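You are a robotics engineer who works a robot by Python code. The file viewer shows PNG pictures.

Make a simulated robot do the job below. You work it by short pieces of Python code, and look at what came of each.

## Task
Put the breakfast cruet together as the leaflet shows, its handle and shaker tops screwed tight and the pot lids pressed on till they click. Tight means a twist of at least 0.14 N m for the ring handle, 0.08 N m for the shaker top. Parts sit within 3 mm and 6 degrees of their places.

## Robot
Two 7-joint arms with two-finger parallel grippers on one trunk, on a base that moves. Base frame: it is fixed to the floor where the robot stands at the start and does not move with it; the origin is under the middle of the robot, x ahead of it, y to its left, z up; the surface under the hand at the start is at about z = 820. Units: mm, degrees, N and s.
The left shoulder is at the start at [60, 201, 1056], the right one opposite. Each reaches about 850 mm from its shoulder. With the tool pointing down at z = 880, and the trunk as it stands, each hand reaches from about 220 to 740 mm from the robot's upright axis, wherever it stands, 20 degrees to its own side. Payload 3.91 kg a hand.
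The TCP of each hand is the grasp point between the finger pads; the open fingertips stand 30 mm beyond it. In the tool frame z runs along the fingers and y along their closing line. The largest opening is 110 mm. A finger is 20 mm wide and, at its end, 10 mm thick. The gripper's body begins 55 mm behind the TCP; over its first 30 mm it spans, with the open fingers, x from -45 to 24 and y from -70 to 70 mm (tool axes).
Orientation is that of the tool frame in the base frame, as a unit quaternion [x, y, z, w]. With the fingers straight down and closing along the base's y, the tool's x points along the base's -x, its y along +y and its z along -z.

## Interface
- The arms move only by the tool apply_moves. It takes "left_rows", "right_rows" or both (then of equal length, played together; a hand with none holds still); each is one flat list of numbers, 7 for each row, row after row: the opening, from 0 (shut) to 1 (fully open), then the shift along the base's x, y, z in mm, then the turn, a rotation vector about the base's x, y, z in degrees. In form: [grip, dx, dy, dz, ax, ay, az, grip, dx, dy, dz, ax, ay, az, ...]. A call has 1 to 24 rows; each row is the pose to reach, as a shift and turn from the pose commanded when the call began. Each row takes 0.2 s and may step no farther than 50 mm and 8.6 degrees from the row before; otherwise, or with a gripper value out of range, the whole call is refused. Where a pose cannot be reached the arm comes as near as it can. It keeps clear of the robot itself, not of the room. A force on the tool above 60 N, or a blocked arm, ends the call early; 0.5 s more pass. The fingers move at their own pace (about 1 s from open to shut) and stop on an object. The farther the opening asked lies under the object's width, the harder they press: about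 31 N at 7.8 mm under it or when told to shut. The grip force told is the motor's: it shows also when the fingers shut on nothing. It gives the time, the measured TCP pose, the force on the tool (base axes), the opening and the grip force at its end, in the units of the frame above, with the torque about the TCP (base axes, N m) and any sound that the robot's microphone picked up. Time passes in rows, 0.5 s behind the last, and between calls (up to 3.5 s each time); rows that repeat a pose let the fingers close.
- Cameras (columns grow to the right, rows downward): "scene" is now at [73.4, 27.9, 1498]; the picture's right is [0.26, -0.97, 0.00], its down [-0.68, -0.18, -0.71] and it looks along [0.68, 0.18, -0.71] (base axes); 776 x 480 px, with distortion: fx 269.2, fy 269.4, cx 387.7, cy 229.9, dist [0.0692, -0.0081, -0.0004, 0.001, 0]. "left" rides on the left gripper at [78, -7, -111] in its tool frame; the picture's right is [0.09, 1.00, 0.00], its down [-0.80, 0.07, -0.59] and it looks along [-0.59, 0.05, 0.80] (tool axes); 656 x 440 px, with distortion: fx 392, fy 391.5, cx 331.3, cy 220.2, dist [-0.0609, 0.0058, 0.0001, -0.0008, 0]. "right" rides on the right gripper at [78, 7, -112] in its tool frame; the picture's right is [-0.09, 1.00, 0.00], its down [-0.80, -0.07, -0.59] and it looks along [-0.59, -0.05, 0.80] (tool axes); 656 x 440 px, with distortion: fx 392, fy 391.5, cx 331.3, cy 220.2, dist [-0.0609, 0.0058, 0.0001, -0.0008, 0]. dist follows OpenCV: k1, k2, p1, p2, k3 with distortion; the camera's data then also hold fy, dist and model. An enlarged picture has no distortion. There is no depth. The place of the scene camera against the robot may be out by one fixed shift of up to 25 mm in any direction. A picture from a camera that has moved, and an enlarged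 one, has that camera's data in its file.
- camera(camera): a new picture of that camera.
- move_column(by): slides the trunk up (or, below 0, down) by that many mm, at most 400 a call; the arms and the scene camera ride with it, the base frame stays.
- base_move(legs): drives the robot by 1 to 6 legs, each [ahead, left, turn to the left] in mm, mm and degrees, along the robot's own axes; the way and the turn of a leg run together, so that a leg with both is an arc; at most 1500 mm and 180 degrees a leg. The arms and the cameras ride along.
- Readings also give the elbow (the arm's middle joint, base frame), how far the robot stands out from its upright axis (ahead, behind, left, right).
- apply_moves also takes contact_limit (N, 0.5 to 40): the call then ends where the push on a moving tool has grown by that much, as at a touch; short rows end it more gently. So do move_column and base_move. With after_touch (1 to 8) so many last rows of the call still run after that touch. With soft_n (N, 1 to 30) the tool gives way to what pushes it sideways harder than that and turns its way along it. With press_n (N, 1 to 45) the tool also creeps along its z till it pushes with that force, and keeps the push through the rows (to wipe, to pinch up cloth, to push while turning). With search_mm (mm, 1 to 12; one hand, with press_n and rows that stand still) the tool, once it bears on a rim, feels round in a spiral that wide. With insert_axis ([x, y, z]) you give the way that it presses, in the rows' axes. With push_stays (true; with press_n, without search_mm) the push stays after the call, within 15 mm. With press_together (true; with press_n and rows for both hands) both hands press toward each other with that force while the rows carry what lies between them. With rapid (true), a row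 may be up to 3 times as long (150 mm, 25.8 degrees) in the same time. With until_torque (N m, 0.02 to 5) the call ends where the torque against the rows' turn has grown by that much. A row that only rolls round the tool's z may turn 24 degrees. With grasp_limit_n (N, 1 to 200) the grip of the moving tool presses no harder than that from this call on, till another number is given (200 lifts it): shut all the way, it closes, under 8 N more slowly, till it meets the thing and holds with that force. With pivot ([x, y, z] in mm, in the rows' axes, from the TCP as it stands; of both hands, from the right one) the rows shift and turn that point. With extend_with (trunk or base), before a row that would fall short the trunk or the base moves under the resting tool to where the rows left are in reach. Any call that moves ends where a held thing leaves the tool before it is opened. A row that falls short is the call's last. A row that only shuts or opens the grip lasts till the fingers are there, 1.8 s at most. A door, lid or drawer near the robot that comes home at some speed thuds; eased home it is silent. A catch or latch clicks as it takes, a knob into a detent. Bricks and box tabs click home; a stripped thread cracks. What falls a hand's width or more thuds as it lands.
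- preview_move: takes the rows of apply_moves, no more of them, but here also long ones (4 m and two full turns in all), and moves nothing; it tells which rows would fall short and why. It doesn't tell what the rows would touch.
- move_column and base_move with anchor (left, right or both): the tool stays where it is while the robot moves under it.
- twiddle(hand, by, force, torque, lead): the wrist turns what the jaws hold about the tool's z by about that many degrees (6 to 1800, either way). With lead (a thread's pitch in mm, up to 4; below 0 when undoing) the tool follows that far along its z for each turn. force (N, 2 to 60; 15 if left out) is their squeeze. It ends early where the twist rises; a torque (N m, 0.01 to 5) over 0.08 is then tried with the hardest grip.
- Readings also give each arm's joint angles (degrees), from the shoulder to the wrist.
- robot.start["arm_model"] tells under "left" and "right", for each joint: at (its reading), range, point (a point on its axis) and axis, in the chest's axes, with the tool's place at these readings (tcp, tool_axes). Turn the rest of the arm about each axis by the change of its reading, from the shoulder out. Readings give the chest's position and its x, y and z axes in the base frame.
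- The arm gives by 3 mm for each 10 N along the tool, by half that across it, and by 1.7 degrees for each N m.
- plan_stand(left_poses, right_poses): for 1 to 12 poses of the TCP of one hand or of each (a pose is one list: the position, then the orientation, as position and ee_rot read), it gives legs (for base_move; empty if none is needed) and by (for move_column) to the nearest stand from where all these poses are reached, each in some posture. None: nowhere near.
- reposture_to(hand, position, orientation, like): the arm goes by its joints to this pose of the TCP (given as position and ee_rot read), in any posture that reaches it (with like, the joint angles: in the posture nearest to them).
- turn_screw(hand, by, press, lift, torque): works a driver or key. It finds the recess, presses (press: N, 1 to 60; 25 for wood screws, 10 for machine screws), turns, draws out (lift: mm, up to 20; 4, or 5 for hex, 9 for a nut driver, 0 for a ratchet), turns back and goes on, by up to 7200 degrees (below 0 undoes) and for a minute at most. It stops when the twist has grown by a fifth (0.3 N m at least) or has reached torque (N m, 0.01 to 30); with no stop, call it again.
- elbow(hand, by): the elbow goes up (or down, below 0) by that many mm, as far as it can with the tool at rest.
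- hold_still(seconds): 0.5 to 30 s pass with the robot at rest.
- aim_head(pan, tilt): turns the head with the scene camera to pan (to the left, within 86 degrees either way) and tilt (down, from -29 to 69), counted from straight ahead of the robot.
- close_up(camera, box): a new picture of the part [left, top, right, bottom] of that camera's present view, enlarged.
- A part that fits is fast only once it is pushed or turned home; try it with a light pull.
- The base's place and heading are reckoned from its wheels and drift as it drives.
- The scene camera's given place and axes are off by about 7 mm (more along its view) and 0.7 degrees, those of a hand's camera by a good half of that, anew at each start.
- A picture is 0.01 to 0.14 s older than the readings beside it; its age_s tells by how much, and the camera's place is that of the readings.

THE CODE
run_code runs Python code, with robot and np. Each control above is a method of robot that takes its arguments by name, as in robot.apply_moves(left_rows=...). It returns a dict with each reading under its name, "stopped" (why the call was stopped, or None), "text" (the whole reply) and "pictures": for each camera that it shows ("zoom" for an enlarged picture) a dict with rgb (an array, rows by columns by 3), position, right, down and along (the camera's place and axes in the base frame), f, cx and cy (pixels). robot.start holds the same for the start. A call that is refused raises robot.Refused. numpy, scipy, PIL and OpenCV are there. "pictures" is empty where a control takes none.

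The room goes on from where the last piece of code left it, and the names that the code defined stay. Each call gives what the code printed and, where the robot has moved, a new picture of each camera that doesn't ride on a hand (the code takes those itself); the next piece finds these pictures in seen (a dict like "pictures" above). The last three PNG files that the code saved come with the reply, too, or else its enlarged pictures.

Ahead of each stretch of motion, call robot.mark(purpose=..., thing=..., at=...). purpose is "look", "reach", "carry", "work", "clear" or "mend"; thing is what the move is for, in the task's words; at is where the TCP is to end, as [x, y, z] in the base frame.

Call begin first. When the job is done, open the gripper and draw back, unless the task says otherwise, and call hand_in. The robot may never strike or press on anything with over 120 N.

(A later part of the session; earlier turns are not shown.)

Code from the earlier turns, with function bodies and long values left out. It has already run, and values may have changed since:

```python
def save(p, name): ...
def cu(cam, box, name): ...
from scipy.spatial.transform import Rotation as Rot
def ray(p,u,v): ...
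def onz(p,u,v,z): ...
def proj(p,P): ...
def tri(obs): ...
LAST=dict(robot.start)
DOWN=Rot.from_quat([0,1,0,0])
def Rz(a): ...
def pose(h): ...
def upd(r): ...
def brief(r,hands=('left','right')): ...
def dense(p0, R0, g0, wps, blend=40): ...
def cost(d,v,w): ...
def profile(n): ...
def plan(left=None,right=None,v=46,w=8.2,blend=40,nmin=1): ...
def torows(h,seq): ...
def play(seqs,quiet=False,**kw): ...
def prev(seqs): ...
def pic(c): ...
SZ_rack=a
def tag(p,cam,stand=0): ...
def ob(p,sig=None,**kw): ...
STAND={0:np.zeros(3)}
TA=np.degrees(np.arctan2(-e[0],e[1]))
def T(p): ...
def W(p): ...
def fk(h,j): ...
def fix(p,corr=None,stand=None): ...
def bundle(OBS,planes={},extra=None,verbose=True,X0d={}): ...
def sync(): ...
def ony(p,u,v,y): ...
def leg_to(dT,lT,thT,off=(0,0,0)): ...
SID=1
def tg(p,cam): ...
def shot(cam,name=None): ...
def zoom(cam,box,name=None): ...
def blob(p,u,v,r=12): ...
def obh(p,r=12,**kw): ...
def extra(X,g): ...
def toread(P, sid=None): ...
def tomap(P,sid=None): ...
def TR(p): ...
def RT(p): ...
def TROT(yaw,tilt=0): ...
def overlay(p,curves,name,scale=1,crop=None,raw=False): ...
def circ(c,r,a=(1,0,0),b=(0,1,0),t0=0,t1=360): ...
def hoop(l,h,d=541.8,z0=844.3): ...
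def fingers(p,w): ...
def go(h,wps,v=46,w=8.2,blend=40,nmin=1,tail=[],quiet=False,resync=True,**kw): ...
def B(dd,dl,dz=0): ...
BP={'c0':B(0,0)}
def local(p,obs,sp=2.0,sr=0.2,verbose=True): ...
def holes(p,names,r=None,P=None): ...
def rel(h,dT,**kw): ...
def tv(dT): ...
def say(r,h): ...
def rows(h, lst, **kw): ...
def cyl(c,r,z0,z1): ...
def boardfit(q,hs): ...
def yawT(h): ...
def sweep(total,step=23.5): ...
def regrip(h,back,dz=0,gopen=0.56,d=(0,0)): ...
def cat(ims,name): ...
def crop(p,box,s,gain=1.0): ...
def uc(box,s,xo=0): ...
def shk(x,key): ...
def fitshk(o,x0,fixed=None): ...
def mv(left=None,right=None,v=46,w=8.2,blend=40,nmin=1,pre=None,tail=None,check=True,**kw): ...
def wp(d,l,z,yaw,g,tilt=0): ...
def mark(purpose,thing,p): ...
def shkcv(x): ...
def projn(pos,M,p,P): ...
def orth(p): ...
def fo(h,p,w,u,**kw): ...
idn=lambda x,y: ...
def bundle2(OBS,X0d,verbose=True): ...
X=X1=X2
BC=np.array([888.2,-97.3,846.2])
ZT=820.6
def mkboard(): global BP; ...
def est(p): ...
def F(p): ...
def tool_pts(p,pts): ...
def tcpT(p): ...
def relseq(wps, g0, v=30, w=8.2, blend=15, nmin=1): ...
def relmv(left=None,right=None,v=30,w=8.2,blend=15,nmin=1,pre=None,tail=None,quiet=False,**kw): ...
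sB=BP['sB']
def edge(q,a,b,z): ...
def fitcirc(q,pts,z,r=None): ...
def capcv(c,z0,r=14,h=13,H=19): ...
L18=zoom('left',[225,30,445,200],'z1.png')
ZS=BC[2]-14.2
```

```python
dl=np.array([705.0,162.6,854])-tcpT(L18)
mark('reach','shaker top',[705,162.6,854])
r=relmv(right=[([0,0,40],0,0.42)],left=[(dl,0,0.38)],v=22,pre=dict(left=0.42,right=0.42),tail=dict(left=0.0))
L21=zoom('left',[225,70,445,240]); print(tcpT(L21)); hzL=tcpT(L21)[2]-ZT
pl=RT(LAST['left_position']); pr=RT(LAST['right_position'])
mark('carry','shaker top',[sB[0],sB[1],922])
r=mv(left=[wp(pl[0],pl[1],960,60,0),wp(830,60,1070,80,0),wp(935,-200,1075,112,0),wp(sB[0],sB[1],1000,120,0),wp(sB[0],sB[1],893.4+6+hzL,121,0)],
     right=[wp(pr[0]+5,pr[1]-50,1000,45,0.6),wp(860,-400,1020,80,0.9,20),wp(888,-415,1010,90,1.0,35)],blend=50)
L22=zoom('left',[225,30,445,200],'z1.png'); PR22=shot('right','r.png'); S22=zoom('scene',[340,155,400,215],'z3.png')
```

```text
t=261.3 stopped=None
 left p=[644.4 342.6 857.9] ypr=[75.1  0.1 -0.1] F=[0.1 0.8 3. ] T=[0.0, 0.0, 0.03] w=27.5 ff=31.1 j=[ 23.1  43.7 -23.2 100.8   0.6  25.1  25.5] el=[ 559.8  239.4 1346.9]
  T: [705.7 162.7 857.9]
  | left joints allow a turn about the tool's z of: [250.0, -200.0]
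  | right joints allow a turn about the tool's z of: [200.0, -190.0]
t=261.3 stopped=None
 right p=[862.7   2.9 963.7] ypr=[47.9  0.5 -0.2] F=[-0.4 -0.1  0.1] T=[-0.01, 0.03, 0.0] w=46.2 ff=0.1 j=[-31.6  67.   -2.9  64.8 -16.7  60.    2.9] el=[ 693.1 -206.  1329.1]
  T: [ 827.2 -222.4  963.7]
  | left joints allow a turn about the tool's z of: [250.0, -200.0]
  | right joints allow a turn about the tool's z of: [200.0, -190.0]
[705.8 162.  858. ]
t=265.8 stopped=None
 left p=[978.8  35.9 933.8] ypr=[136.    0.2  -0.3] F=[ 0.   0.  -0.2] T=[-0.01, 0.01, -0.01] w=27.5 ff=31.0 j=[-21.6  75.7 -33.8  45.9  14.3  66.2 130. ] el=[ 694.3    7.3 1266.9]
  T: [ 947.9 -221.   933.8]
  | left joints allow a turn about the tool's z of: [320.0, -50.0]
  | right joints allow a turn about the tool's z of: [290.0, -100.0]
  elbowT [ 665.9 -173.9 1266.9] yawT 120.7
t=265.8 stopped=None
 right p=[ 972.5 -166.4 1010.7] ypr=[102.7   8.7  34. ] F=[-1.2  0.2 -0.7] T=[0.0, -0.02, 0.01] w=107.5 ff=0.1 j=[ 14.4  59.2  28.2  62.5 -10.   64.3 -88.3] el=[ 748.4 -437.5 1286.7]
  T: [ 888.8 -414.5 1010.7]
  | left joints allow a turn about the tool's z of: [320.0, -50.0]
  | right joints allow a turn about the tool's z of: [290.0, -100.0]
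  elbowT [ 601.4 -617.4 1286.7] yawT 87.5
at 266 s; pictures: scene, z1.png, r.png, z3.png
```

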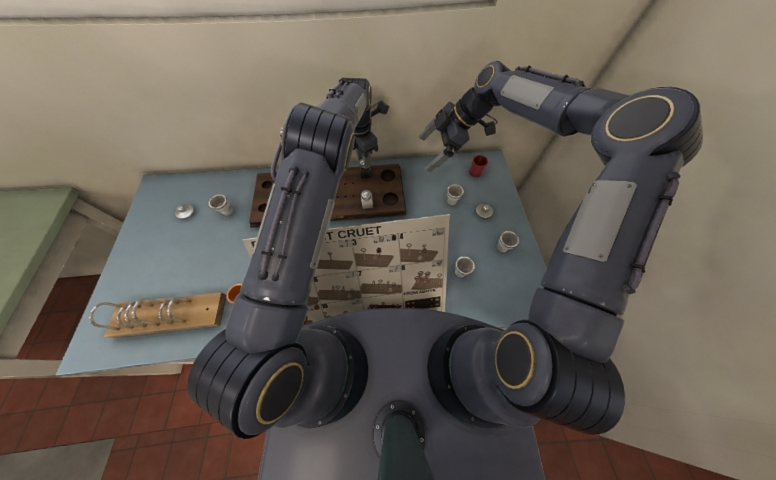

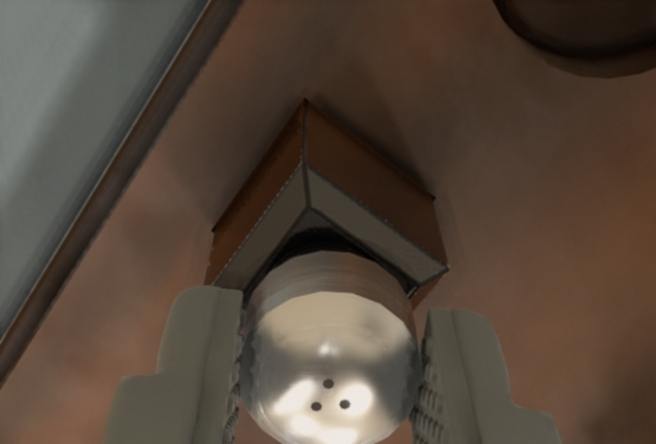

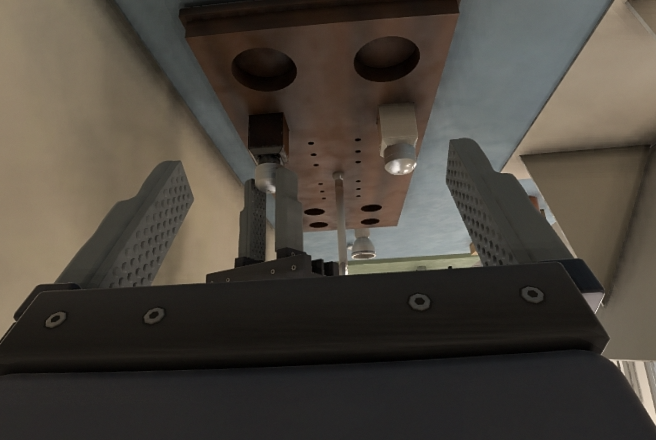

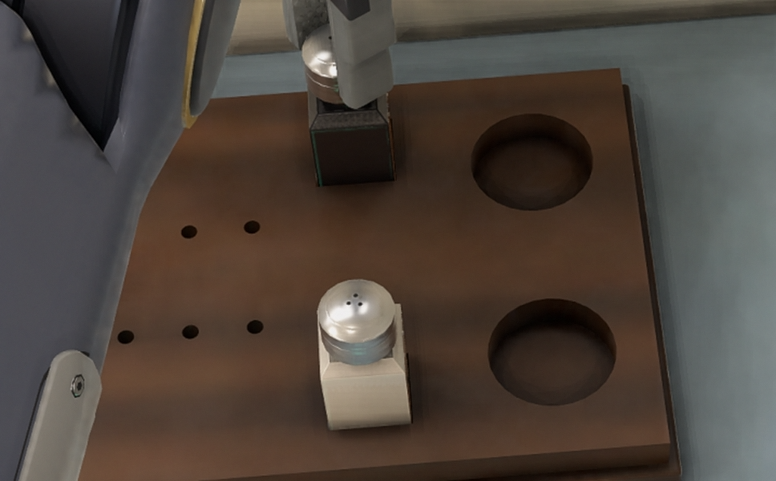

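```python
q=F(L22); tc=tcpT(L22); print('tcp',tc)
cs=[T(onz(q,*uv,ZS+47.5)) for uv in [(305,164),(449,269)]]; e=cs[1]-cs[0]; print(cs,np.linalg.norm(e))
ctr=(cs[0]+cs[1])/2+np.array([e[1],-e[0],0])/np.linalg.norm(e)*16; ctr2=(cs[0]+cs[1])/2-np.array([e[1],-e[0],0])/np.linalg.norm(e)*16; print(ctr,ctr2)
for hz in (34,35.5,37.4):
    zb=tc[2]-hz
    print(hz,'cap holes',T(onz(q,330,398,zb+21)),'rim',fitcirc(q,[(330,292),(285,302),(375,304),(256,333),(405,337)],zb+15),fitcirc(q,[(330,251),(285,261),(375,264)],zb,14.2))
R22=zoom('right',[225,100,325,200]); S22b=S22
qr=F(R22); cat([overlay(R22,[W(circ([sB[0],sB[1],ZS+z],10.5)) for z in (52,60)]+capcv(sB,tc[2]-36,14.2,15,21),None,1.4).rotate(180)],'z1.png')
```

```text
tcp [ 948.3 -220.7  934.2]
[array([ 964.5, -236.3,  879.5]), array([ 933. , -236.3,  879.5])] 31.437180169277394
[ 948.7 -220.3  879.5] [ 948.7 -252.3  879.5]
34 cap holes [ 949.6 -222.5  921.2] rim (array([ 950.8, -224. ,   12. ]), np.float64(0.14)) (array([ 949.4, -221.7,   14.2]), np.float64(0.03))
35.5 cap holes [ 949.  -221.8  919.7] rim (array([ 950.2, -223.3,   12.1]), np.float64(0.15)) (array([ 949. , -221.3,   14.2]), np.float64(0.02))
37.4 cap holes [ 948.3 -220.9  917.8] rim (array([ 949.6, -222.4,   12.3]), np.float64(0.15)) (array([ 948.5, -220.6,   14.2]), np.float64(0.0))
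at 266 s; pictures: z1.png
```

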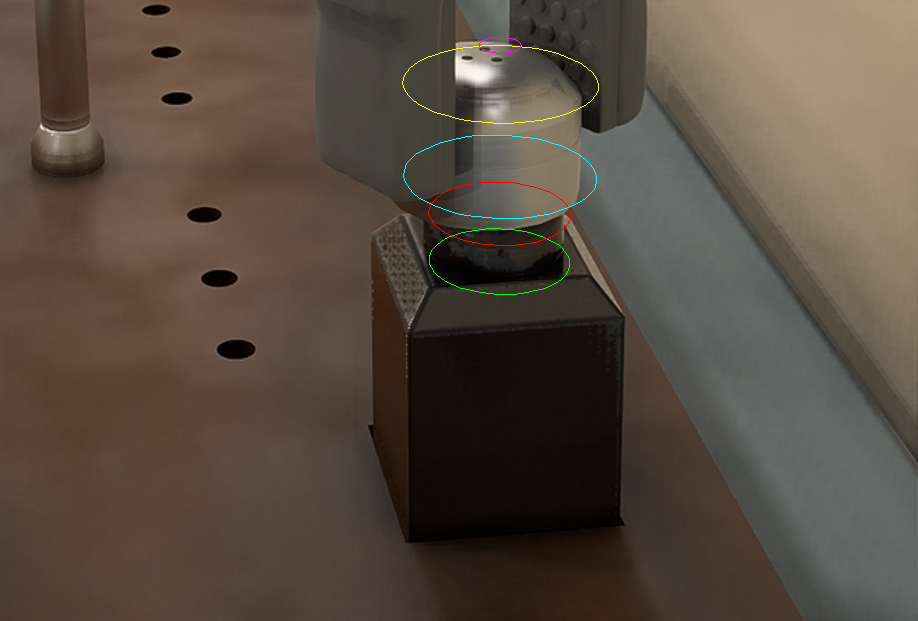

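```python
r=rows('left',[(0,[0.7,0.3,-z],0) for z in (2,4,6,8,10,12)],contact_limit=4)
R23=zoom('right',[225,100,325,200])
mark('work','shaker top',[sB[0],sB[1],922])
if r['stopped']:
    r=rows('left',[(0,[0,0,0],-a) for a in sweep(242,16)],press_n=5,until_torque=0.06)
R24=zoom('right',[225,100,325,200]); print(yawT('left'))
cat([crop(p,(170,0,500,444),1.3,1.3).rotate(180) for p in (R23,R24)],'z1.png')
```

```text
t=267.3 stopped=stopped in row 5 (left hand): the force on the tool changed by as much as was asked; the commanded pose now lies on the row's line, as far along as the tool got
 left p=[978.8  36.6 928.8] ypr=[136.    0.3  -0.4] F=[ 0.  -1.4 -1.1] T=[-0.07, -0.03, 0.02] w=27.4 ff=31.2 j=[-21.1  76.3 -33.6  45.4  14.4  66.1 129.8] el=[ 693.9    5.4 1265.9]
  T: [ 948.1 -220.3  928.8]
  | left joints allow a turn about the tool's z of: [320.0, -50.0]
  | stopped in row 5 (left hand): the force on the tool changed by as much as was asked; the commanded pose now lies on the row's line, as far along as the tool got
t=271.2 stopped=None
 left p=[980.1  36.1 926.4] ypr=[-106.    -0.4   -0.1] F=[ 1.4 -0.9  4. ] T=[-0.08, 0.02, 0.03] w=27.4 ff=30.6 j=[ -6.5  72.8   7.4  46.4 -29.3  66.7 -94.7] el=[ 692.1   93.8 1255.7]
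  T: [ 949.2 -221.1  926.4]
  | left joints allow a turn about the tool's z of: [80.0, -290.0]
-121.21842591263058
at 271 s; pictures: scene, z1.png
```

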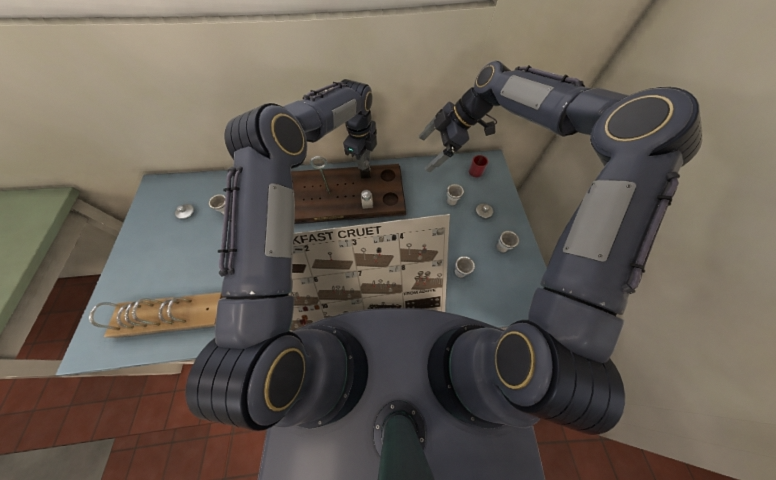

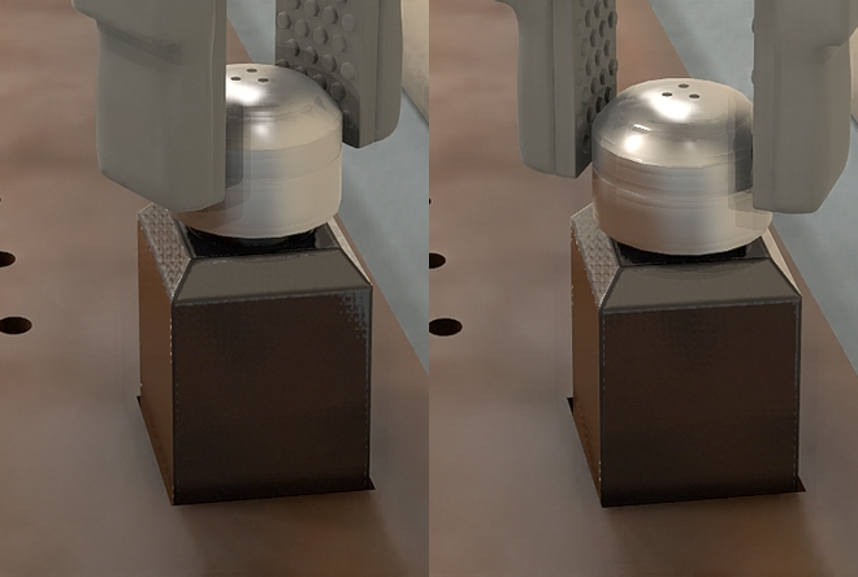

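```python
r=regrip('left',242,dz=-1.0,gopen=0.35)
r=rows('left',[(0,[0,0,0],-a) for a in sweep(242,18)],press_n=4,until_torque=0.06)
if not r['stopped']:
    r=regrip('left',242,dz=0.5,gopen=0.35)
    y0=yawT('left')
    A=np.concatenate([np.cumsum([9]+[17]*10+[12,8]),199+np.cumsum([5,4,3,3,3,2.5,2.5,2,2,2,2])])
    r=rows('left',[(0,[0,0,0],-a) for a in A],press_n=4,until_torque=0.16)
    print('turned',484+y0-yawT('left'))
R24=zoom('right',[225,100,325,200]); crop(R24,(170,0,500,444),1.3,1.3).rotate(180).save('z1.png')
```

```text
t=275.6 stopped=None
 left p=[978.1  35.6 923. ] ypr=[136.3   0.4   0.2] F=[ 0.5 -0.3  1.1] T=[0.01, -0.01, -0.01] w=27.7 ff=31.1 j=[-21.1  76.9 -33.4  45.3  13.8  65.5 130.8] el=[ 694.7    4.6 1260.6]
  T: [ 947.2 -221.1  923. ]
  | left joints allow a turn about the tool's z of: [320.0, -50.0]
t=278.9 stopped=None
 left p=[979.4  35.2 922.7] ypr=[-106.    -0.3   -0.5] F=[ 1.1 -0.8  5.5] T=[-0.05, -0.15, 0.06] w=27.6 ff=31.2 j=[ -6.   73.4   8.1  46.1 -29.6  66.6 -94.8] el=[ 693.8   94.6 1253.9]
  T: [ 948.3 -221.8  922.7]
  | left joints allow a turn about the tool's z of: [80.0, -290.0]
t=283.3 stopped=None
 left p=[978.9  35.  921.7] ypr=[136.3   0.3   0.2] F=[ 0.7 -0.1 -0.1] T=[0.03, 0.01, -0.01] w=27.6 ff=31.1 j=[-21.1  76.9 -33.   45.8  13.4  64.7 130.9] el=[ 693.9    5.9 1261.2]
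  T: [ 947.8 -221.9  921.7]
  | left joints allow a turn about the tool's z of: [320.0, -50.0]
t=290.2 stopped=None
 left p=[979.4  33.2 920. ] ypr=[-93.6  -0.5  -0.2] F=[ 1.6 -0.5  3. ] T=[-0.12, -0.08, 0.13] w=27.6 ff=30.6 j=[ -6.8  73.4   6.2  46.6 -28.3  65.6 -82.4] el=[ 692.8   90.  1252.5]
  T: [ 947.8 -223.7  920. ]
  | left joints allow a turn about the tool's z of: [90.0, -280.0]
turned 713.960405402068
at 290 s; pictures: scene, z1.png
```

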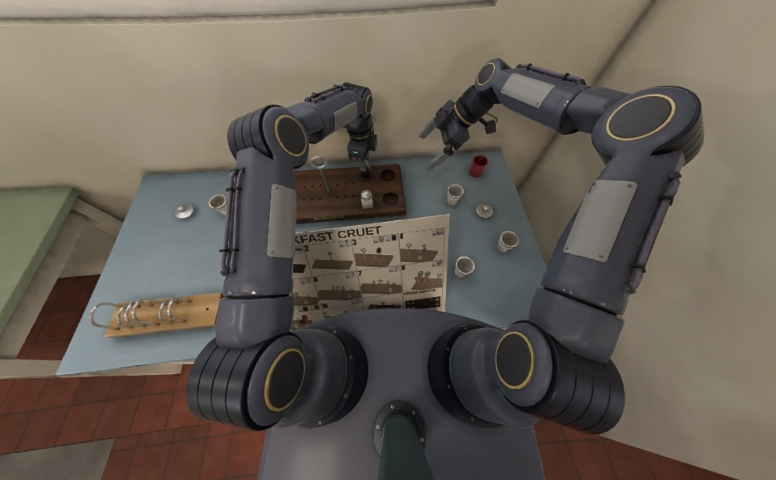

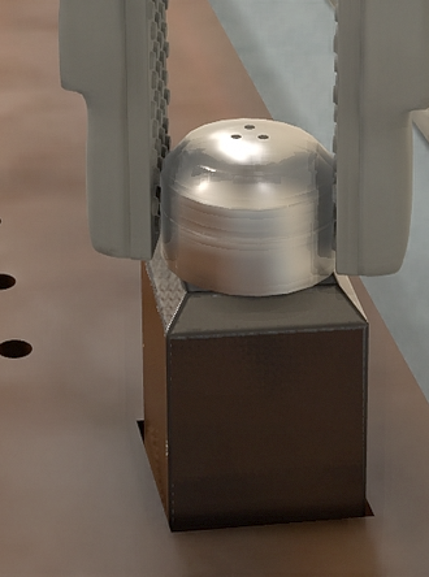

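```python
r=rows('left',[(0,[0.2,0,0],-a) for a in [2,3.5,5,5]])
print(r['text'])
```

```text
t=291.0 stopped=None
 left p=[979.6  33.6 919.9] ypr=[-98.7  -0.2  -0.6] F=[ 1.4 -0.6  3.1] T=[-0.01, -0.08, 0.18] w=27.6 ff=31.1 j=[ -6.3  73.5   7.2  46.3 -28.9  66.  -87.6] el=[ 694.7   92.9 1248.8]
  T: [ 948.1 -223.4  919.9]
  | left joints allow a turn about the tool's z of: [90.0, -280.0]
time: 291.0
left_position: [979.6, 33.6, 919.9]
left_ee_rot: [0.759, 0.652, -0.002, 0.005]
left_contact_force: [1.4, -0.6, 3.1]
left_wrist_torque: [-0.01, -0.08, 0.18]
left_width: 27.6
left_finger_force: 31.1
left_joint angles: [-6.3, 73.5, 7.2, 46.3, -28.9, 66.0, -87.6]
left_elbow: [694.7, 92.9, 1248.8]
right_position: [974.3, -166.6, 1016.7]
right_ee_rot: [0.758, -0.578, -0.239, -0.182]
right_contact_force: [-0.2, -0.8, 0.3]
right_wrist_torque: [-0.02, 0.0, 0.02]
right_width: 107.5
right_finger_force: 0.1
right_joint angles: [14.2, 58.9, 28.2, 62.2, -9.9, 64.7, -88.0]
right_elbow: [751.2, -435.3, 1287.4]
left joints allow a turn about the tool's z of: [90.0, -280.0]
trunk travel left (down, up): [-593.0, -3.0]
robot x, y, heading: [355.7, -177.6, 10.7]
stands out: [712.0, 287.0, 287.0, 407.0]
chest position: [359.5, -174.4, 1148.7]
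chest axes: [[0.9829, 0.1841, -0.003], [-0.1841, 0.9829, 0.0006], [0.0031, -0.0001, 1.0]]
head pan, tilt: [-0.1, 61.9]
at 291 s; pictures: scene
```

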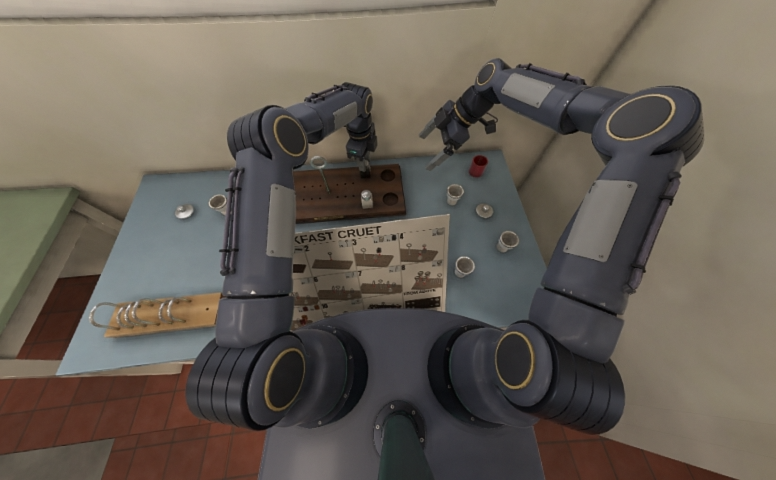

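```python
def boxdist(P,lo,hi):
    return np.linalg.norm(np.maximum(np.maximum(np.array(lo)-P,P-np.array(hi)),0),axis=1)
def grip_clear(c,R,w,obst):
    # c,R: TCP pose in table coords; obst: dict name->(points,radius)
    parts={'body':([-25,-70,-115],[25,70,-55]),'hump':([-46,-28,-105],[-20,28,-55]),'cam':([55,-32,-138],[103,32,-88]),'wrist':([-48,-48,-260],[48,48,-105])}
    for s,nm in((1,'p'),(-1,'m')):
        for k,(t,z0,z1) in dict(tip=(10,3,30),mid=(15.5,-22,3),base=(20,-55,-22)).items():
            a,b=sorted([s*w/2,s*(w/2+t)]); parts[k+nm]=([-10,a,z0],[10,b,z1])
    out={}
    for n,(P,r_) in obst.items():
        Pt=R.inv().apply(P-c); dd={k:boxdist(Pt,*v).min()-r_ for k,v in parts.items()}; k=min(dd,key=dd.get); out[n]=(k,round(float(dd[k]),1))
    return out
def Rt(yaw,tilt): return Rz(yaw)*Rot.from_euler('y',-tilt,degrees=True)*DOWN
def hooppts(d,l,z0,h):
    return np.vstack([np.linspace([d+25,l,z0],[d+25,l,z0+h-25],12),circ([d,l,z0+h-25],25,(1,0,0),(0,0,1),0,180),np.linspace([d-25,l,z0+h-25],[d-25,l,z0],12)])
OB={'ring':(circ(BC+[0,0,138.5],20,(0,1,0),(0,0,1)),4),'stem':(np.linspace(BC,BC+[0,0,118],30),5),'white':(np.linspace(BP['sF'],BP['sF']+[0,0,45],10),20),'black':(np.linspace(BP['sB'],BP['sB']+[0,0,45],10),20)}
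for tilt in (25,30,35,40):
    R=Rt(0,tilt); u=R.apply([0,0,1])
    for off,h,hn in((28,80,None),(-54,65,(-28,80)),(-80,50,(-54,65))):
        c=BC+[0,off,h-25]-u*(25+14)
        o=dict(OB)
        if hn: o['nb']=(hooppts(BC[0],BC[1]+hn[0],BC[2],hn[1]),3)
        print(tilt,off,grip_clear(c,R,12,o))
print(T(X['hf1']),T(X['hf2']),T(X['hf3']),T(X['hf4']),T(X['hf5']),T(X['hf6']),T(X['hb1']),T(X['hb6']))
S25=zoom('scene',[80,280,200,345])
HL=[404.5,374.4,344.3,314.3,284.2,254.0]; HD=543.3; ZR=846.1
HH=[79,48,63.5,79,48,63.5]
cv=[W(hooppts(HD,l,ZR,h)) for l,h in zip(HL,HH)]
overlay(S25,cv,'z1.png',1.3); overlay(SZ_rack,cv,'z2.png',2,(0,160,460,400))
```

```text
25 28 {'ring': ('hump', -3.7), 'stem': ('midm', 4.1), 'white': ('body', 97.8), 'black': ('tipm', 128.3)}
25 -54 {'ring': ('hump', 2.5), 'stem': ('body', 19.6), 'white': ('midm', 44.6), 'black': ('tipm', 57.2), 'nb': ('midp', 1.5)}
25 -80 {'ring': ('body', 13.1), 'stem': ('body', 15.0), 'white': ('midm', 22.4), 'black': ('tipm', 41.5), 'nb': ('midp', 1.5)}
30 28 {'ring': ('hump', 3.2), 'stem': ('midm', 6.5), 'white': ('body', 94.1), 'black': ('tipm', 128.8)}
30 -54 {'ring': ('hump', 5.8), 'stem': ('body', 24.9), 'white': ('midm', 42.6), 'black': ('tipm', 58.0), 'nb': ('midp', 1.5)}
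30 -80 {'ring': ('body', 21.4), 'stem': ('body', 22.3), 'white': ('midm', 19.1), 'black': ('tipm', 42.5), 'nb': ('midp', 1.5)}
35 28 {'ring': ('hump', 12.2), 'stem': ('tipm', 7.0), 'white': ('body', 90.5), 'black': ('tipm', 129.3)}
35 -54 {'ring': ('hump', 13.5), 'stem': ('midp', 29.9), 'white': ('body', 39.4), 'black': ('tipm', 58.9), 'nb': ('midp', 1.5)}
35 -80 {'ring': ('body', 29.7), 'stem': ('body', 29.9), 'white': ('basem', 14.6), 'black': ('tipm', 43.5), 'nb': ('midp', 1.5)}
40 28 {'ring': ('hump', 21.2), 'stem': ('tipm', 7.0), 'white': ('body', 87.0), 'black': ('tipm', 129.7)}
40 -54 {'ring': ('hump', 21.9), 'stem': ('midp', 31.0), 'white': ('body', 34.5), 'black': ('tipm', 59.7), 'nb': ('midp', 1.5)}
40 -80 {'ring': ('hump', 37.8), 'stem': ('body', 37.5), 'white': ('basem', 10.2), 'black': ('tipm', 44.5), 'nb': ('midp', 1.5)}
[518.3 404.4 846.1] [518.3 374.2 846.2] [518.1 344.  846.2] [518.4 314.  846.2] [518.4 283.8 846.2] [518.6 253.9 846.2] [568.1 404.7 846.1] [568.3 254.1 846.2]
at 291 s; pictures: z1.png, z2.png
```

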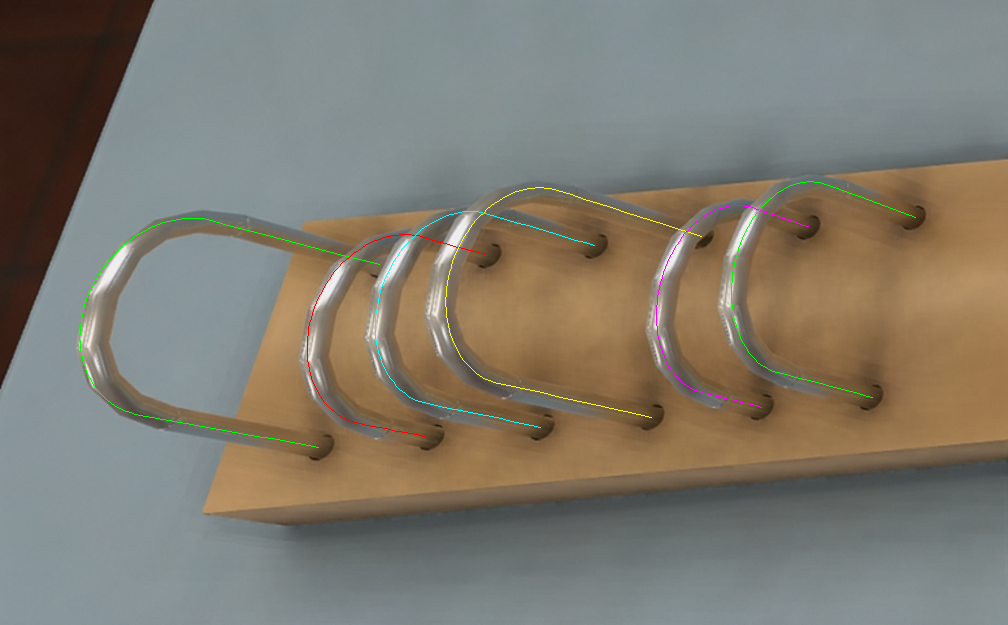

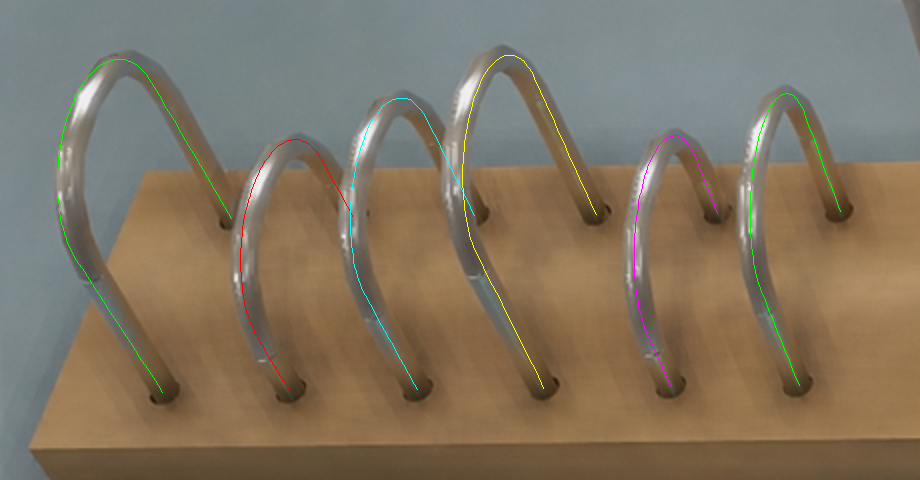

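```python
TILT=38; UH=Rt(0,TILT).apply([0,0,1])
def hgrasp(d,l,z0,h,back=0): return np.array([d,l,z0+h-25])-UH*(25+14+back)
pl=RT(LAST['left_position'])
mark('clear','shaker top',[pl[0],pl[1],980])
r=rows('left',[(0.36,[0,0,0]),(0.36,[0,0,15]),(0.36,[0,0,50])])
g0=hgrasp(HD,314.0,ZR,79); g1=hgrasp(HD,314.0,ZR,79,35); g2=hgrasp(HD,314.0,ZR,79,110)
mark('reach','tall hoop',g0)
r=mv(left=[wp(pl[0]-5,pl[1],1075,-108,0.3),wp(800,130,1085,-45,0.25,15),wp(g2[0]+30,g2[1],g2[2],0,0.17,TILT),wp(*g1,0,0.17,TILT)],blend=70)
PL26=shot('left','l.png'); L26=zoom('left',[240,10,440,200])
cv=[W(hooppts(HD,l,ZR,h)) for l,h in zip(HL,HH)]
overlay(L26,cv+fingers(L26,LAST['left_width']),'z1.png',1.3); print(tcpT(L26),g1)
```

```text
t=293.1 stopped=None
 left p=[978.8  36.2 966.5] ypr=[-98.7  -0.   -0.6] F=[-0.3 -0.4 -0.2] T=[-0.03, 0.01, 0.01] w=39.4 ff=0.1 j=[ -7.5  69.3   7.7  46.3 -28.1  70.5 -87.9] el=[ 686.7   93.  1275.2]
  T: [ 948.  -220.7  966.5]
  | left joints allow a turn about the tool's z of: [90.0, -280.0]
t=298.4 stopped=None
 left p=[403.5 434.5 956.7] ypr=[ 18.6 -36.2  11.2] F=[-0.4  0.2  0.9] T=[0.01, 0.0, 0.02] w=19.3 ff=0.1 j=[  81.1   24.   -16.2  108.5   66.    51.9 -142.9] el=[ 355.9  266.4 1391.3]
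  T: [497.3 314.6 956.7]
  | left joints allow a turn about the tool's z of: [30.0, -320.0]
  elbowT [ 407.3  164.9 1391.3] yawT 3.4
[498.  313.8 957.3] [497.7 314.  958.4]
at 298 s; pictures: scene, l.png, z1.png
```

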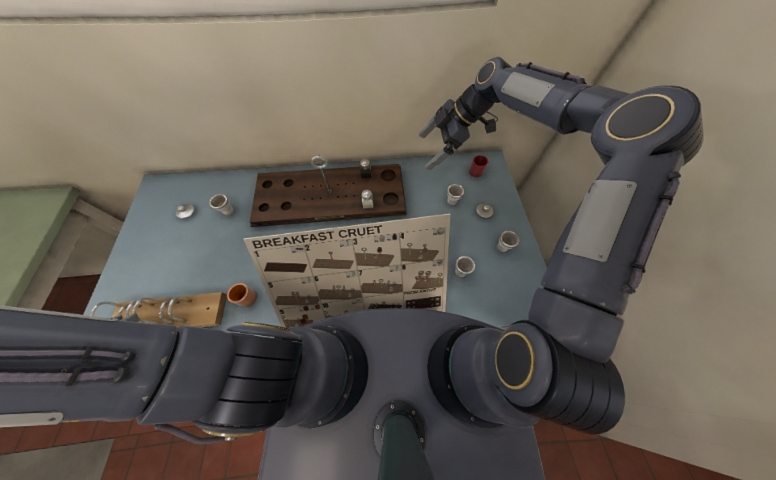

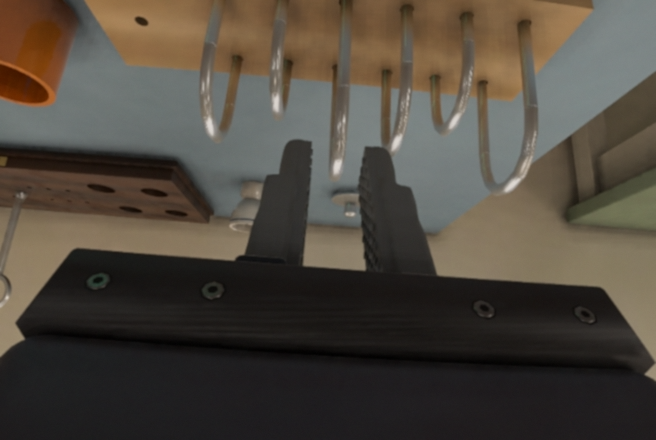

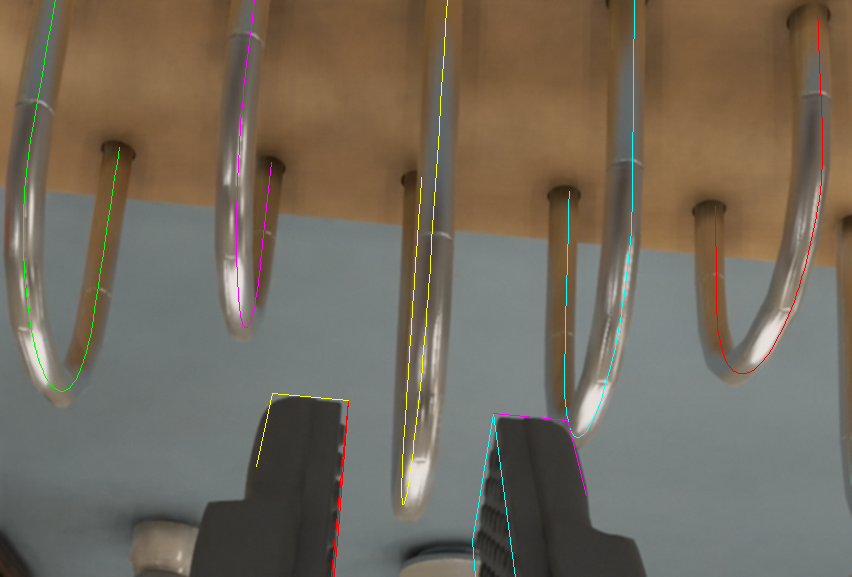

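```python
d=hgrasp(HD,313.3,ZR,79)-tcpT(L26); print(d)
r=relmv(left=[(d,0,0.17)],v=18,tail=dict(left=0))
L27=zoom('left',[240,0,440,230]); tg27=tcpT(L27); print(tg27)
mark('carry','tall hoop',hgrasp(BC[0],BC[1]-27.9,BC[2],79))
r=relmv(left=[([0,0,32],0,0)],v=14)
L28=zoom('left',[240,0,440,230]); S28=zoom('scene',[80,270,200,345],'z2.png')
cat([crop(p,(180,0,480,444),1.3) for p in(L27,L28)],'z1.png')
```

```text
[ 21.3  -0.5 -26.4]
t=299.9 stopped=None
 left p=[422.8 438.6 931.5] ypr=[ 19.2 -36.   11.5] F=[-0.1  0.1  1.1] T=[0.02, 0.05, 0.0] w=4.9 ff=31.0 j=[  79.9   27.9  -14.1  108.1   70.4   48.1 -145.3] el=[ 357.1  283.2 1377.7]
  T: [517.  313.5 931.5]
  | left joints allow a turn about the tool's z of: [30.0, -320.0]
[516.5 313.1 931.3]
t=301.2 stopped=None
 left p=[424.4 439.9 964.7] ypr=[ 19.3 -36.   11.6] F=[ 0.6  0.2 -1.2] T=[0.01, -0.01, 0.01] w=4.9 ff=31.0 j=[  78.2   22.7  -15.5  108.7   65.9   49.5 -139.4] el=[ 362.   261.3 1397. ]
  T: [518.9 314.3 964.7]
  | left joints allow a turn about the tool's z of: [30.0, -310.0]
at 301 s; pictures: scene, z2.png, z1.png
```

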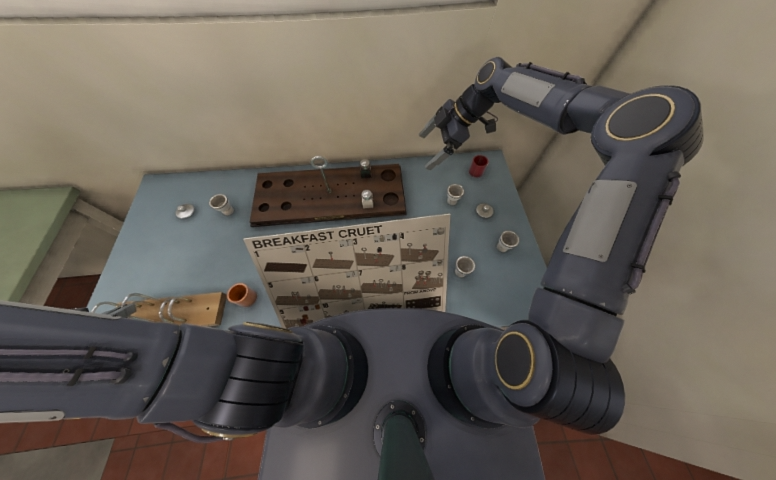

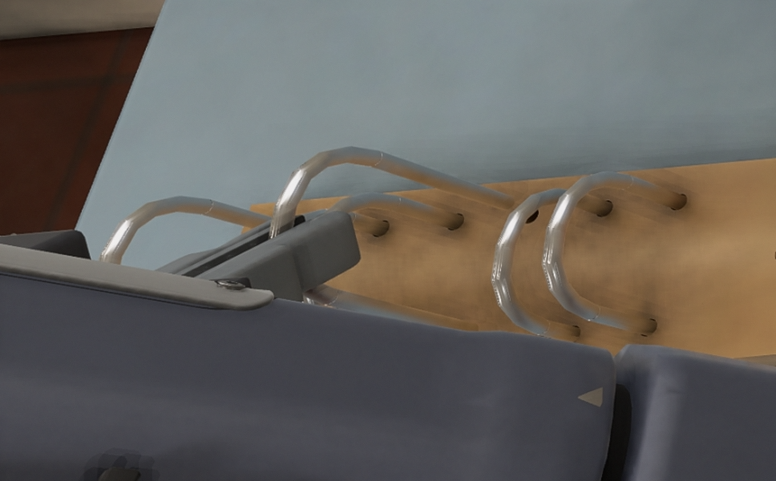

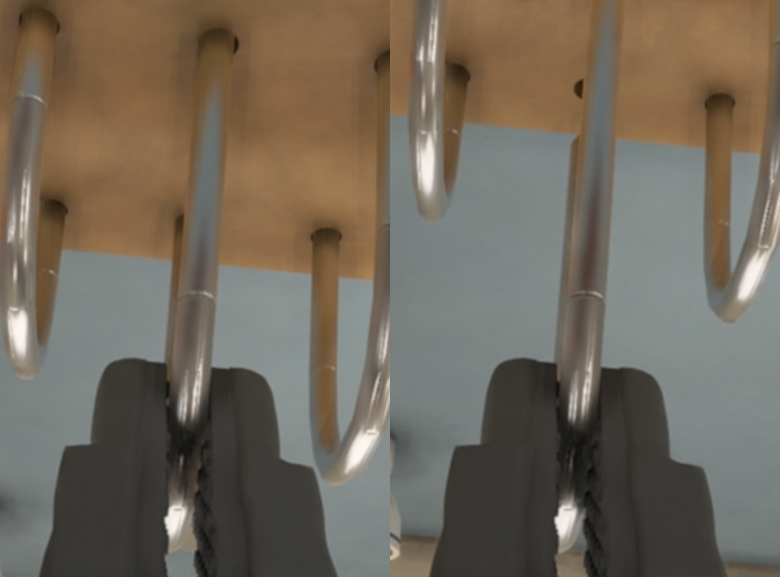

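```python
def ond(q,u,v,dv):
    o,dd=ray(q,u,v); o=T(o); dd=T(dd); return o+dd*(dv-o[0])/dd[0]
def oriT(h): 
    e=(Rz(-TA+STAND[SID][2])*Rot.from_quat(LAST[h+'_ee_rot'])*DOWN.inv()).as_euler('ZYX',degrees=True); return np.round(e*[1,-1,1],2).tolist()
tc=tcpT(L28); tip=ond(F(L28),323,107,568.3+tc[0]-tg27[0]); print('tip',tip,'below TCP',tc[2]-tip[2],'depth in rack',tc[2]-tip[2]-(tg27[2]-ZR),oriT('left'))
off=tg27-np.array([HD,313.3,ZR]); print(off)
tgt=BC+[0,-27.9,0]+off*[1,0,1]+[0,0,23]
pl=RT(LAST['left_position'])
r=mv(left=[wp(pl[0]+5,pl[1],1050,0,0,TILT),wp(770,190,1045,0,0,TILT),wp(812,0,1000,0,0,TILT),wp(812,tgt[1],975,0,0,TILT),wp(tgt[0],tgt[1],tgt[2]+6,0,0,TILT),wp(*tgt,0,0,TILT)],blend=45)
print(oriT('left'))
PL29=shot('left','l.png'); R29=zoom('right',[290,125,390,225]); crop(R29,(0,0,656,444),1.5,1.3).rotate(180).save('z1.png'); S29=zoom('scene',[300,165,370,215],'z2.png')
```

```text
tip [570.8 312.6 858.4] below TCP 105.72257941598843 depth in rack 20.521716964628695 [0.36, 37.56, -0.07]
[-26.8  -0.2  85.2]
t=306.0 stopped=None
 left p=[869.5 104.7 956.7] ypr=[ 18.5 -36.5  11.5] F=[ 0.7  0.1 -2. ] T=[-0.02, 0.01, -0.04] w=4.9 ff=31.2 j=[  6.5  44.5  12.  110.7  59.4 -30.8 -69.4] el=[ 588.8  183.6 1367.8]
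  T: [ 860.5 -125.9  956.7]
  | left joints allow a turn about the tool's z of: [300.0, -310.0]
  elbowT [ 610.3   23.9 1367.8] yawT 3.3
[-0.62, 38.03, 0.32]
at 306 s; pictures: scene, l.png, z1.png, z2.png
```

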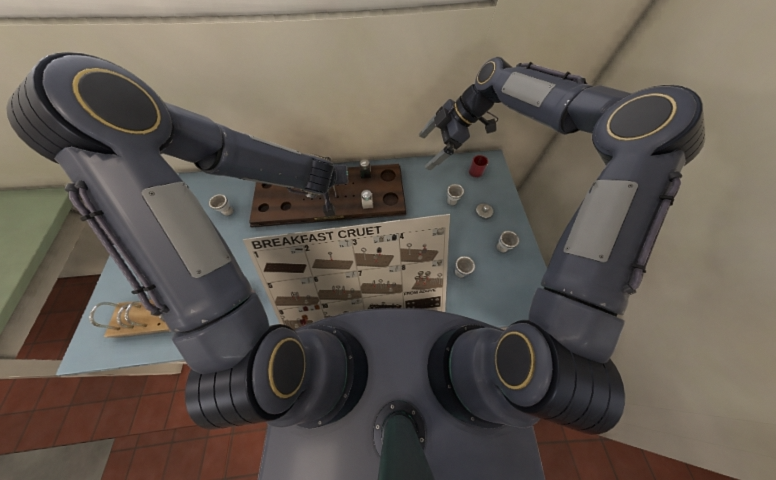

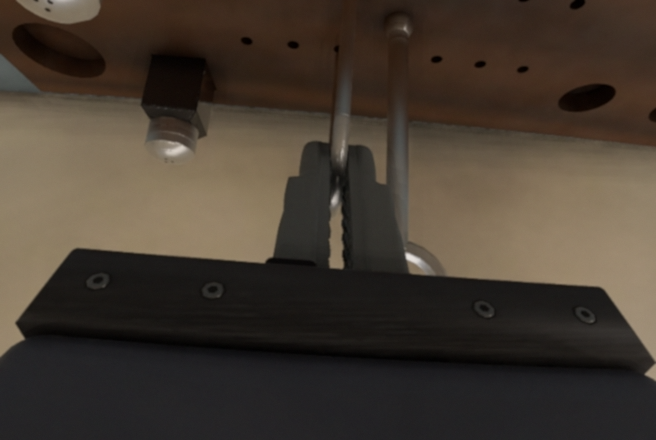

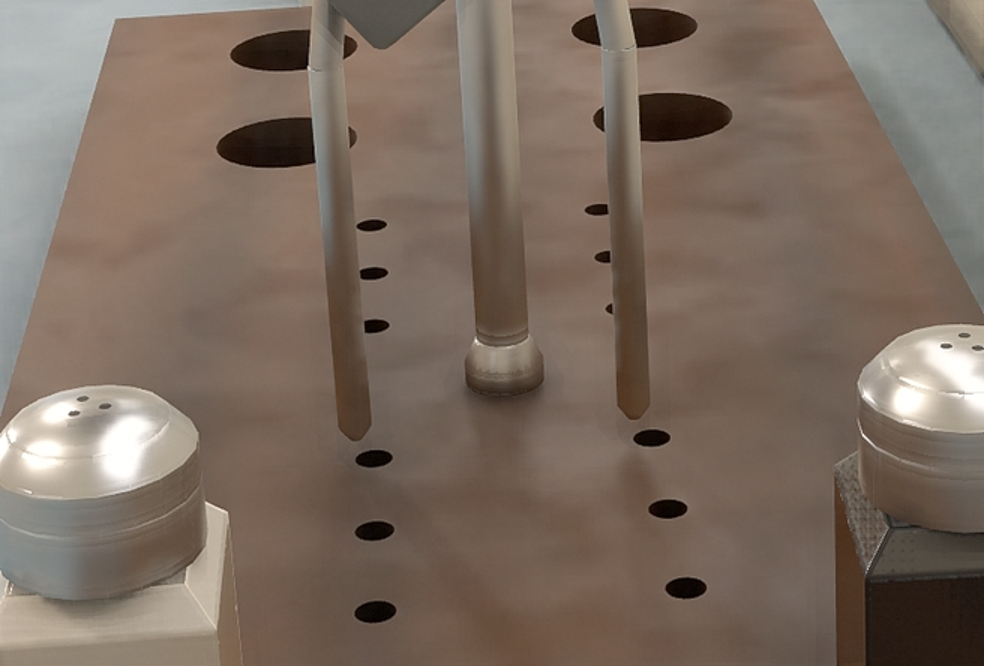

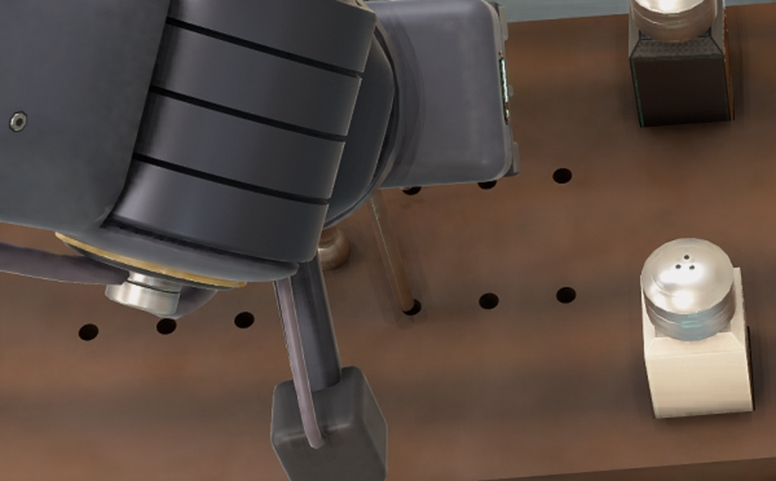

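```python
L29=zoom('left',[235,0,455,148]); crop(L29,(0,0,656,444),1.3,1.5).save('z1.png')
def unrot(s): return lambda x,y:((656*s-1-x+0.5)/s-0.5,(444*s-1-y+0.5)/s-0.5)
ur=unrot(1.5)
def holes2(p,d,r):
    return [(BP[n],blob(p,*blob(p,*uv,r),r)) for n,uv in d.items()]
hr=holes2(R29,{n:ur(*v) for n,v in dict(f4=(374,458),f5=(375,531),f6=(375,611),b4=(651,438),b5=(667,509),b6=(685,588),f1=(372,225)).items()},17)
qr=local(R29,hr,sp=3,sr=0.3); QR_OFF=(qr,F(R29))
qs=local(S29,holes(S29,'f1 f3 f5 f6 b6'.split()))
ft=tri([(qr,*ur(355,441)),(qs,408,310)]); print('front tip rel',T(ft[0])-BP['f4'],ft[1])
def onl(q,u,v,lv):
    o,dd=ray(q,u,v); o=T(o); dd=T(dd); return o+dd*(lv-o[1])/dd[1]
for n,uv in (('f4',(355,441)),('b4',(634,419)),('f4',(325,69)),('b4',(620,49))): print(n,onl(qr,*ur(*uv),BP['f4'][1])-BP[n])
```

```text
local right dpos [0.5 0.1 1. ] drot [-0.19, -0.0, 0.02] rms px 0.65 raw offset on plane [-0.2  1.2  0. ]
local scene dpos [ 0.1  0.1 -0.2] drot [0.02, -0.0, 0.03] rms px 0.17 raw offset on plane [-0.1 -0.5 -0. ]
front tip rel [-3.1  0.5  3.1] [0.2, 0.2]
f4 [-2.9  0.   3.5]
b4 [-2.9  0.   3.8]
f4 [-3.  0. 74.]
b4 [-2.7  0.  74.1]
at 306 s; pictures: z1.png
```

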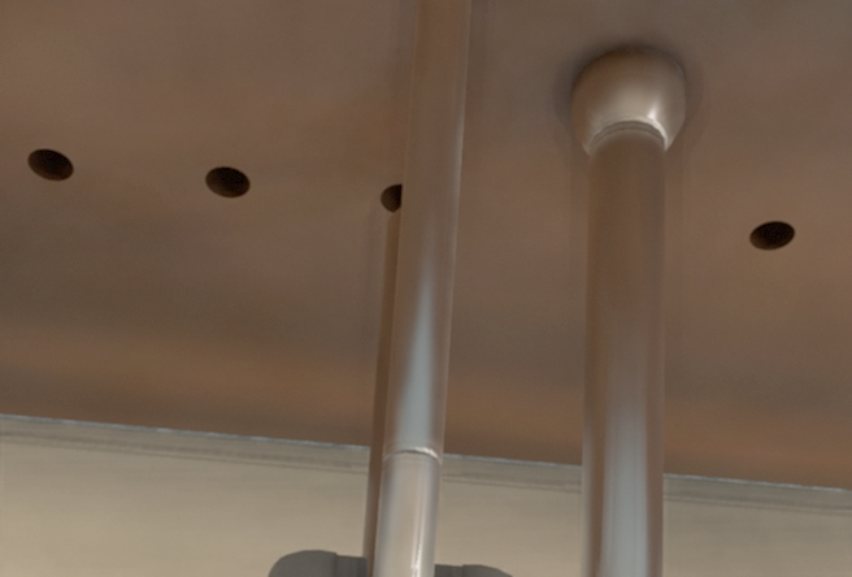

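```python
r=rows('left',[(0,[3.0,-0.4,0])]+[(0,[3.0,-0.4,-z]) for z in (2,5,9,13,16,19,21,23,25,27)],contact_limit=5)
R30=zoom('right',[290,125,390,225]); crop(R30,(0,0,656,444),1.5,1.3).rotate(180).save('z1.png')
```

```text
t=308.1 stopped=stopped in row 8 (left hand): the force on the tool changed by as much as was asked; the commanded pose now lies on the row's line, as far along as the tool got
 left p=[873.3 104.2 939.5] ypr=[ 18.5 -36.5  11.5] F=[-0.2 -0.1  0.2] T=[0.0, 0.01, 0.0] w=4.9 ff=31.2 j=[  7.4  47.6  12.1 109.6  55.5 -31.7 -66.5] el=[ 600.9  183.2 1350.8]
  T: [ 864.  -127.4  939.5]
  | left joints allow a turn about the tool's z of: [300.0, -310.0]
  | stopped in row 8 (left hand): the force on the tool changed by as much as was asked; the commanded pose now lies on the row's line, as far along as the tool got
at 308 s; pictures: scene, z1.png
```

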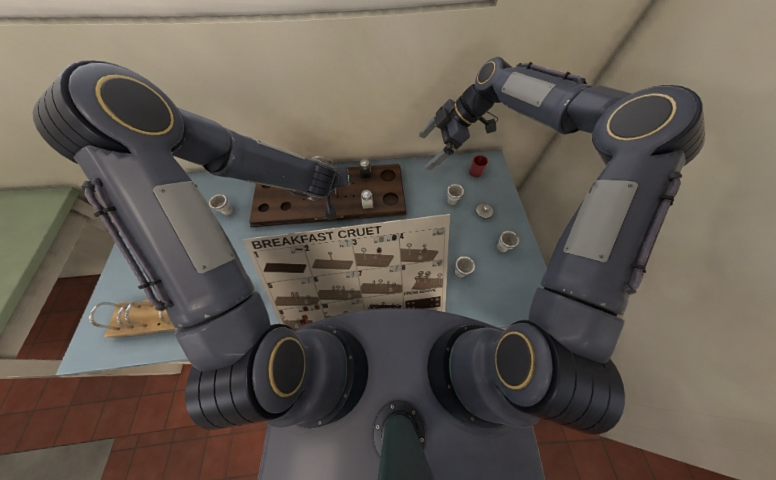

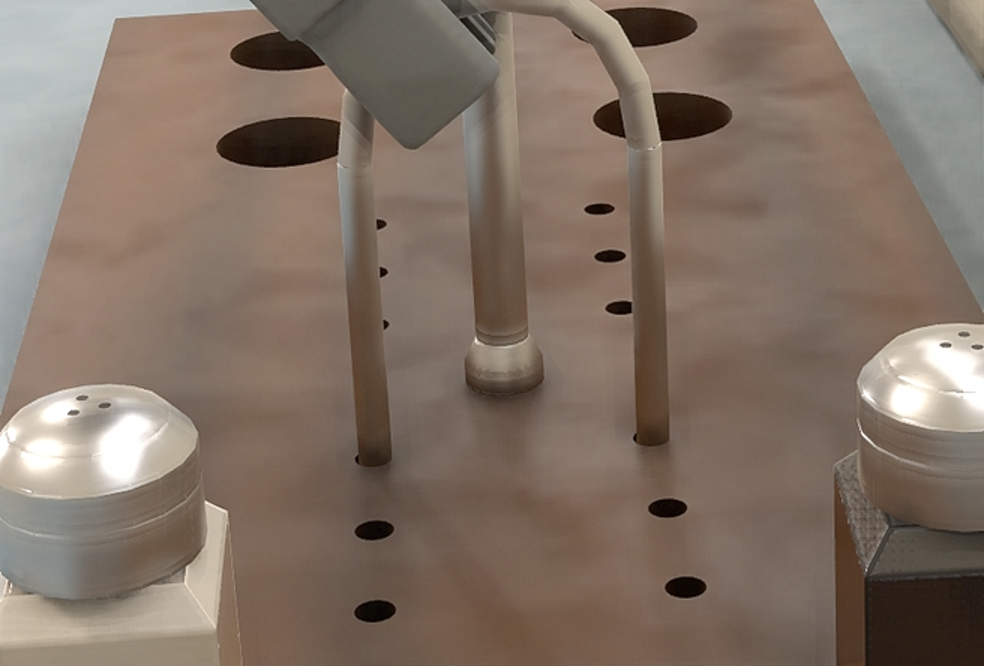

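```python
mark('work','tall hoop',RT(LAST['left_position'])-[0,0,2])
r=rows('left',[(0,[0,0,-z]) for z in (1.5,3,4.5,6,7.5,9)],contact_limit=15)
R31=zoom('right',[290,125,390,225]); cat([crop(p,(150,100,500,444),1.5,1.3).rotate(180) for p in(R30,R31)],'z1.png')
```

```text
t=310.1 stopped=stopped in row 6 (left hand): the force on the tool changed by as much as was asked; the commanded pose now lies on the row's line, as far along as the tool got
 left p=[872.6 104.4 938.4] ypr=[ 18.6 -36.5  11.7] F=[-0.9 -1.1 -0.6] T=[-0.04, 0.18, -0.01] w=4.9 ff=31.3 j=[  7.2  47.7  11.8 109.4  55.5 -31.5 -66.5] el=[ 600.6  184.7 1349.8]
  T: [ 863.4 -127.   938.4]
  | left joints allow a turn about the tool's z of: [300.0, -310.0]
  | stopped in row 6 (left hand): the force on the tool changed by as much as was asked; the commanded pose now lies on the row's line, as far along as the tool got
at 310 s; pictures: scene, z1.png
```

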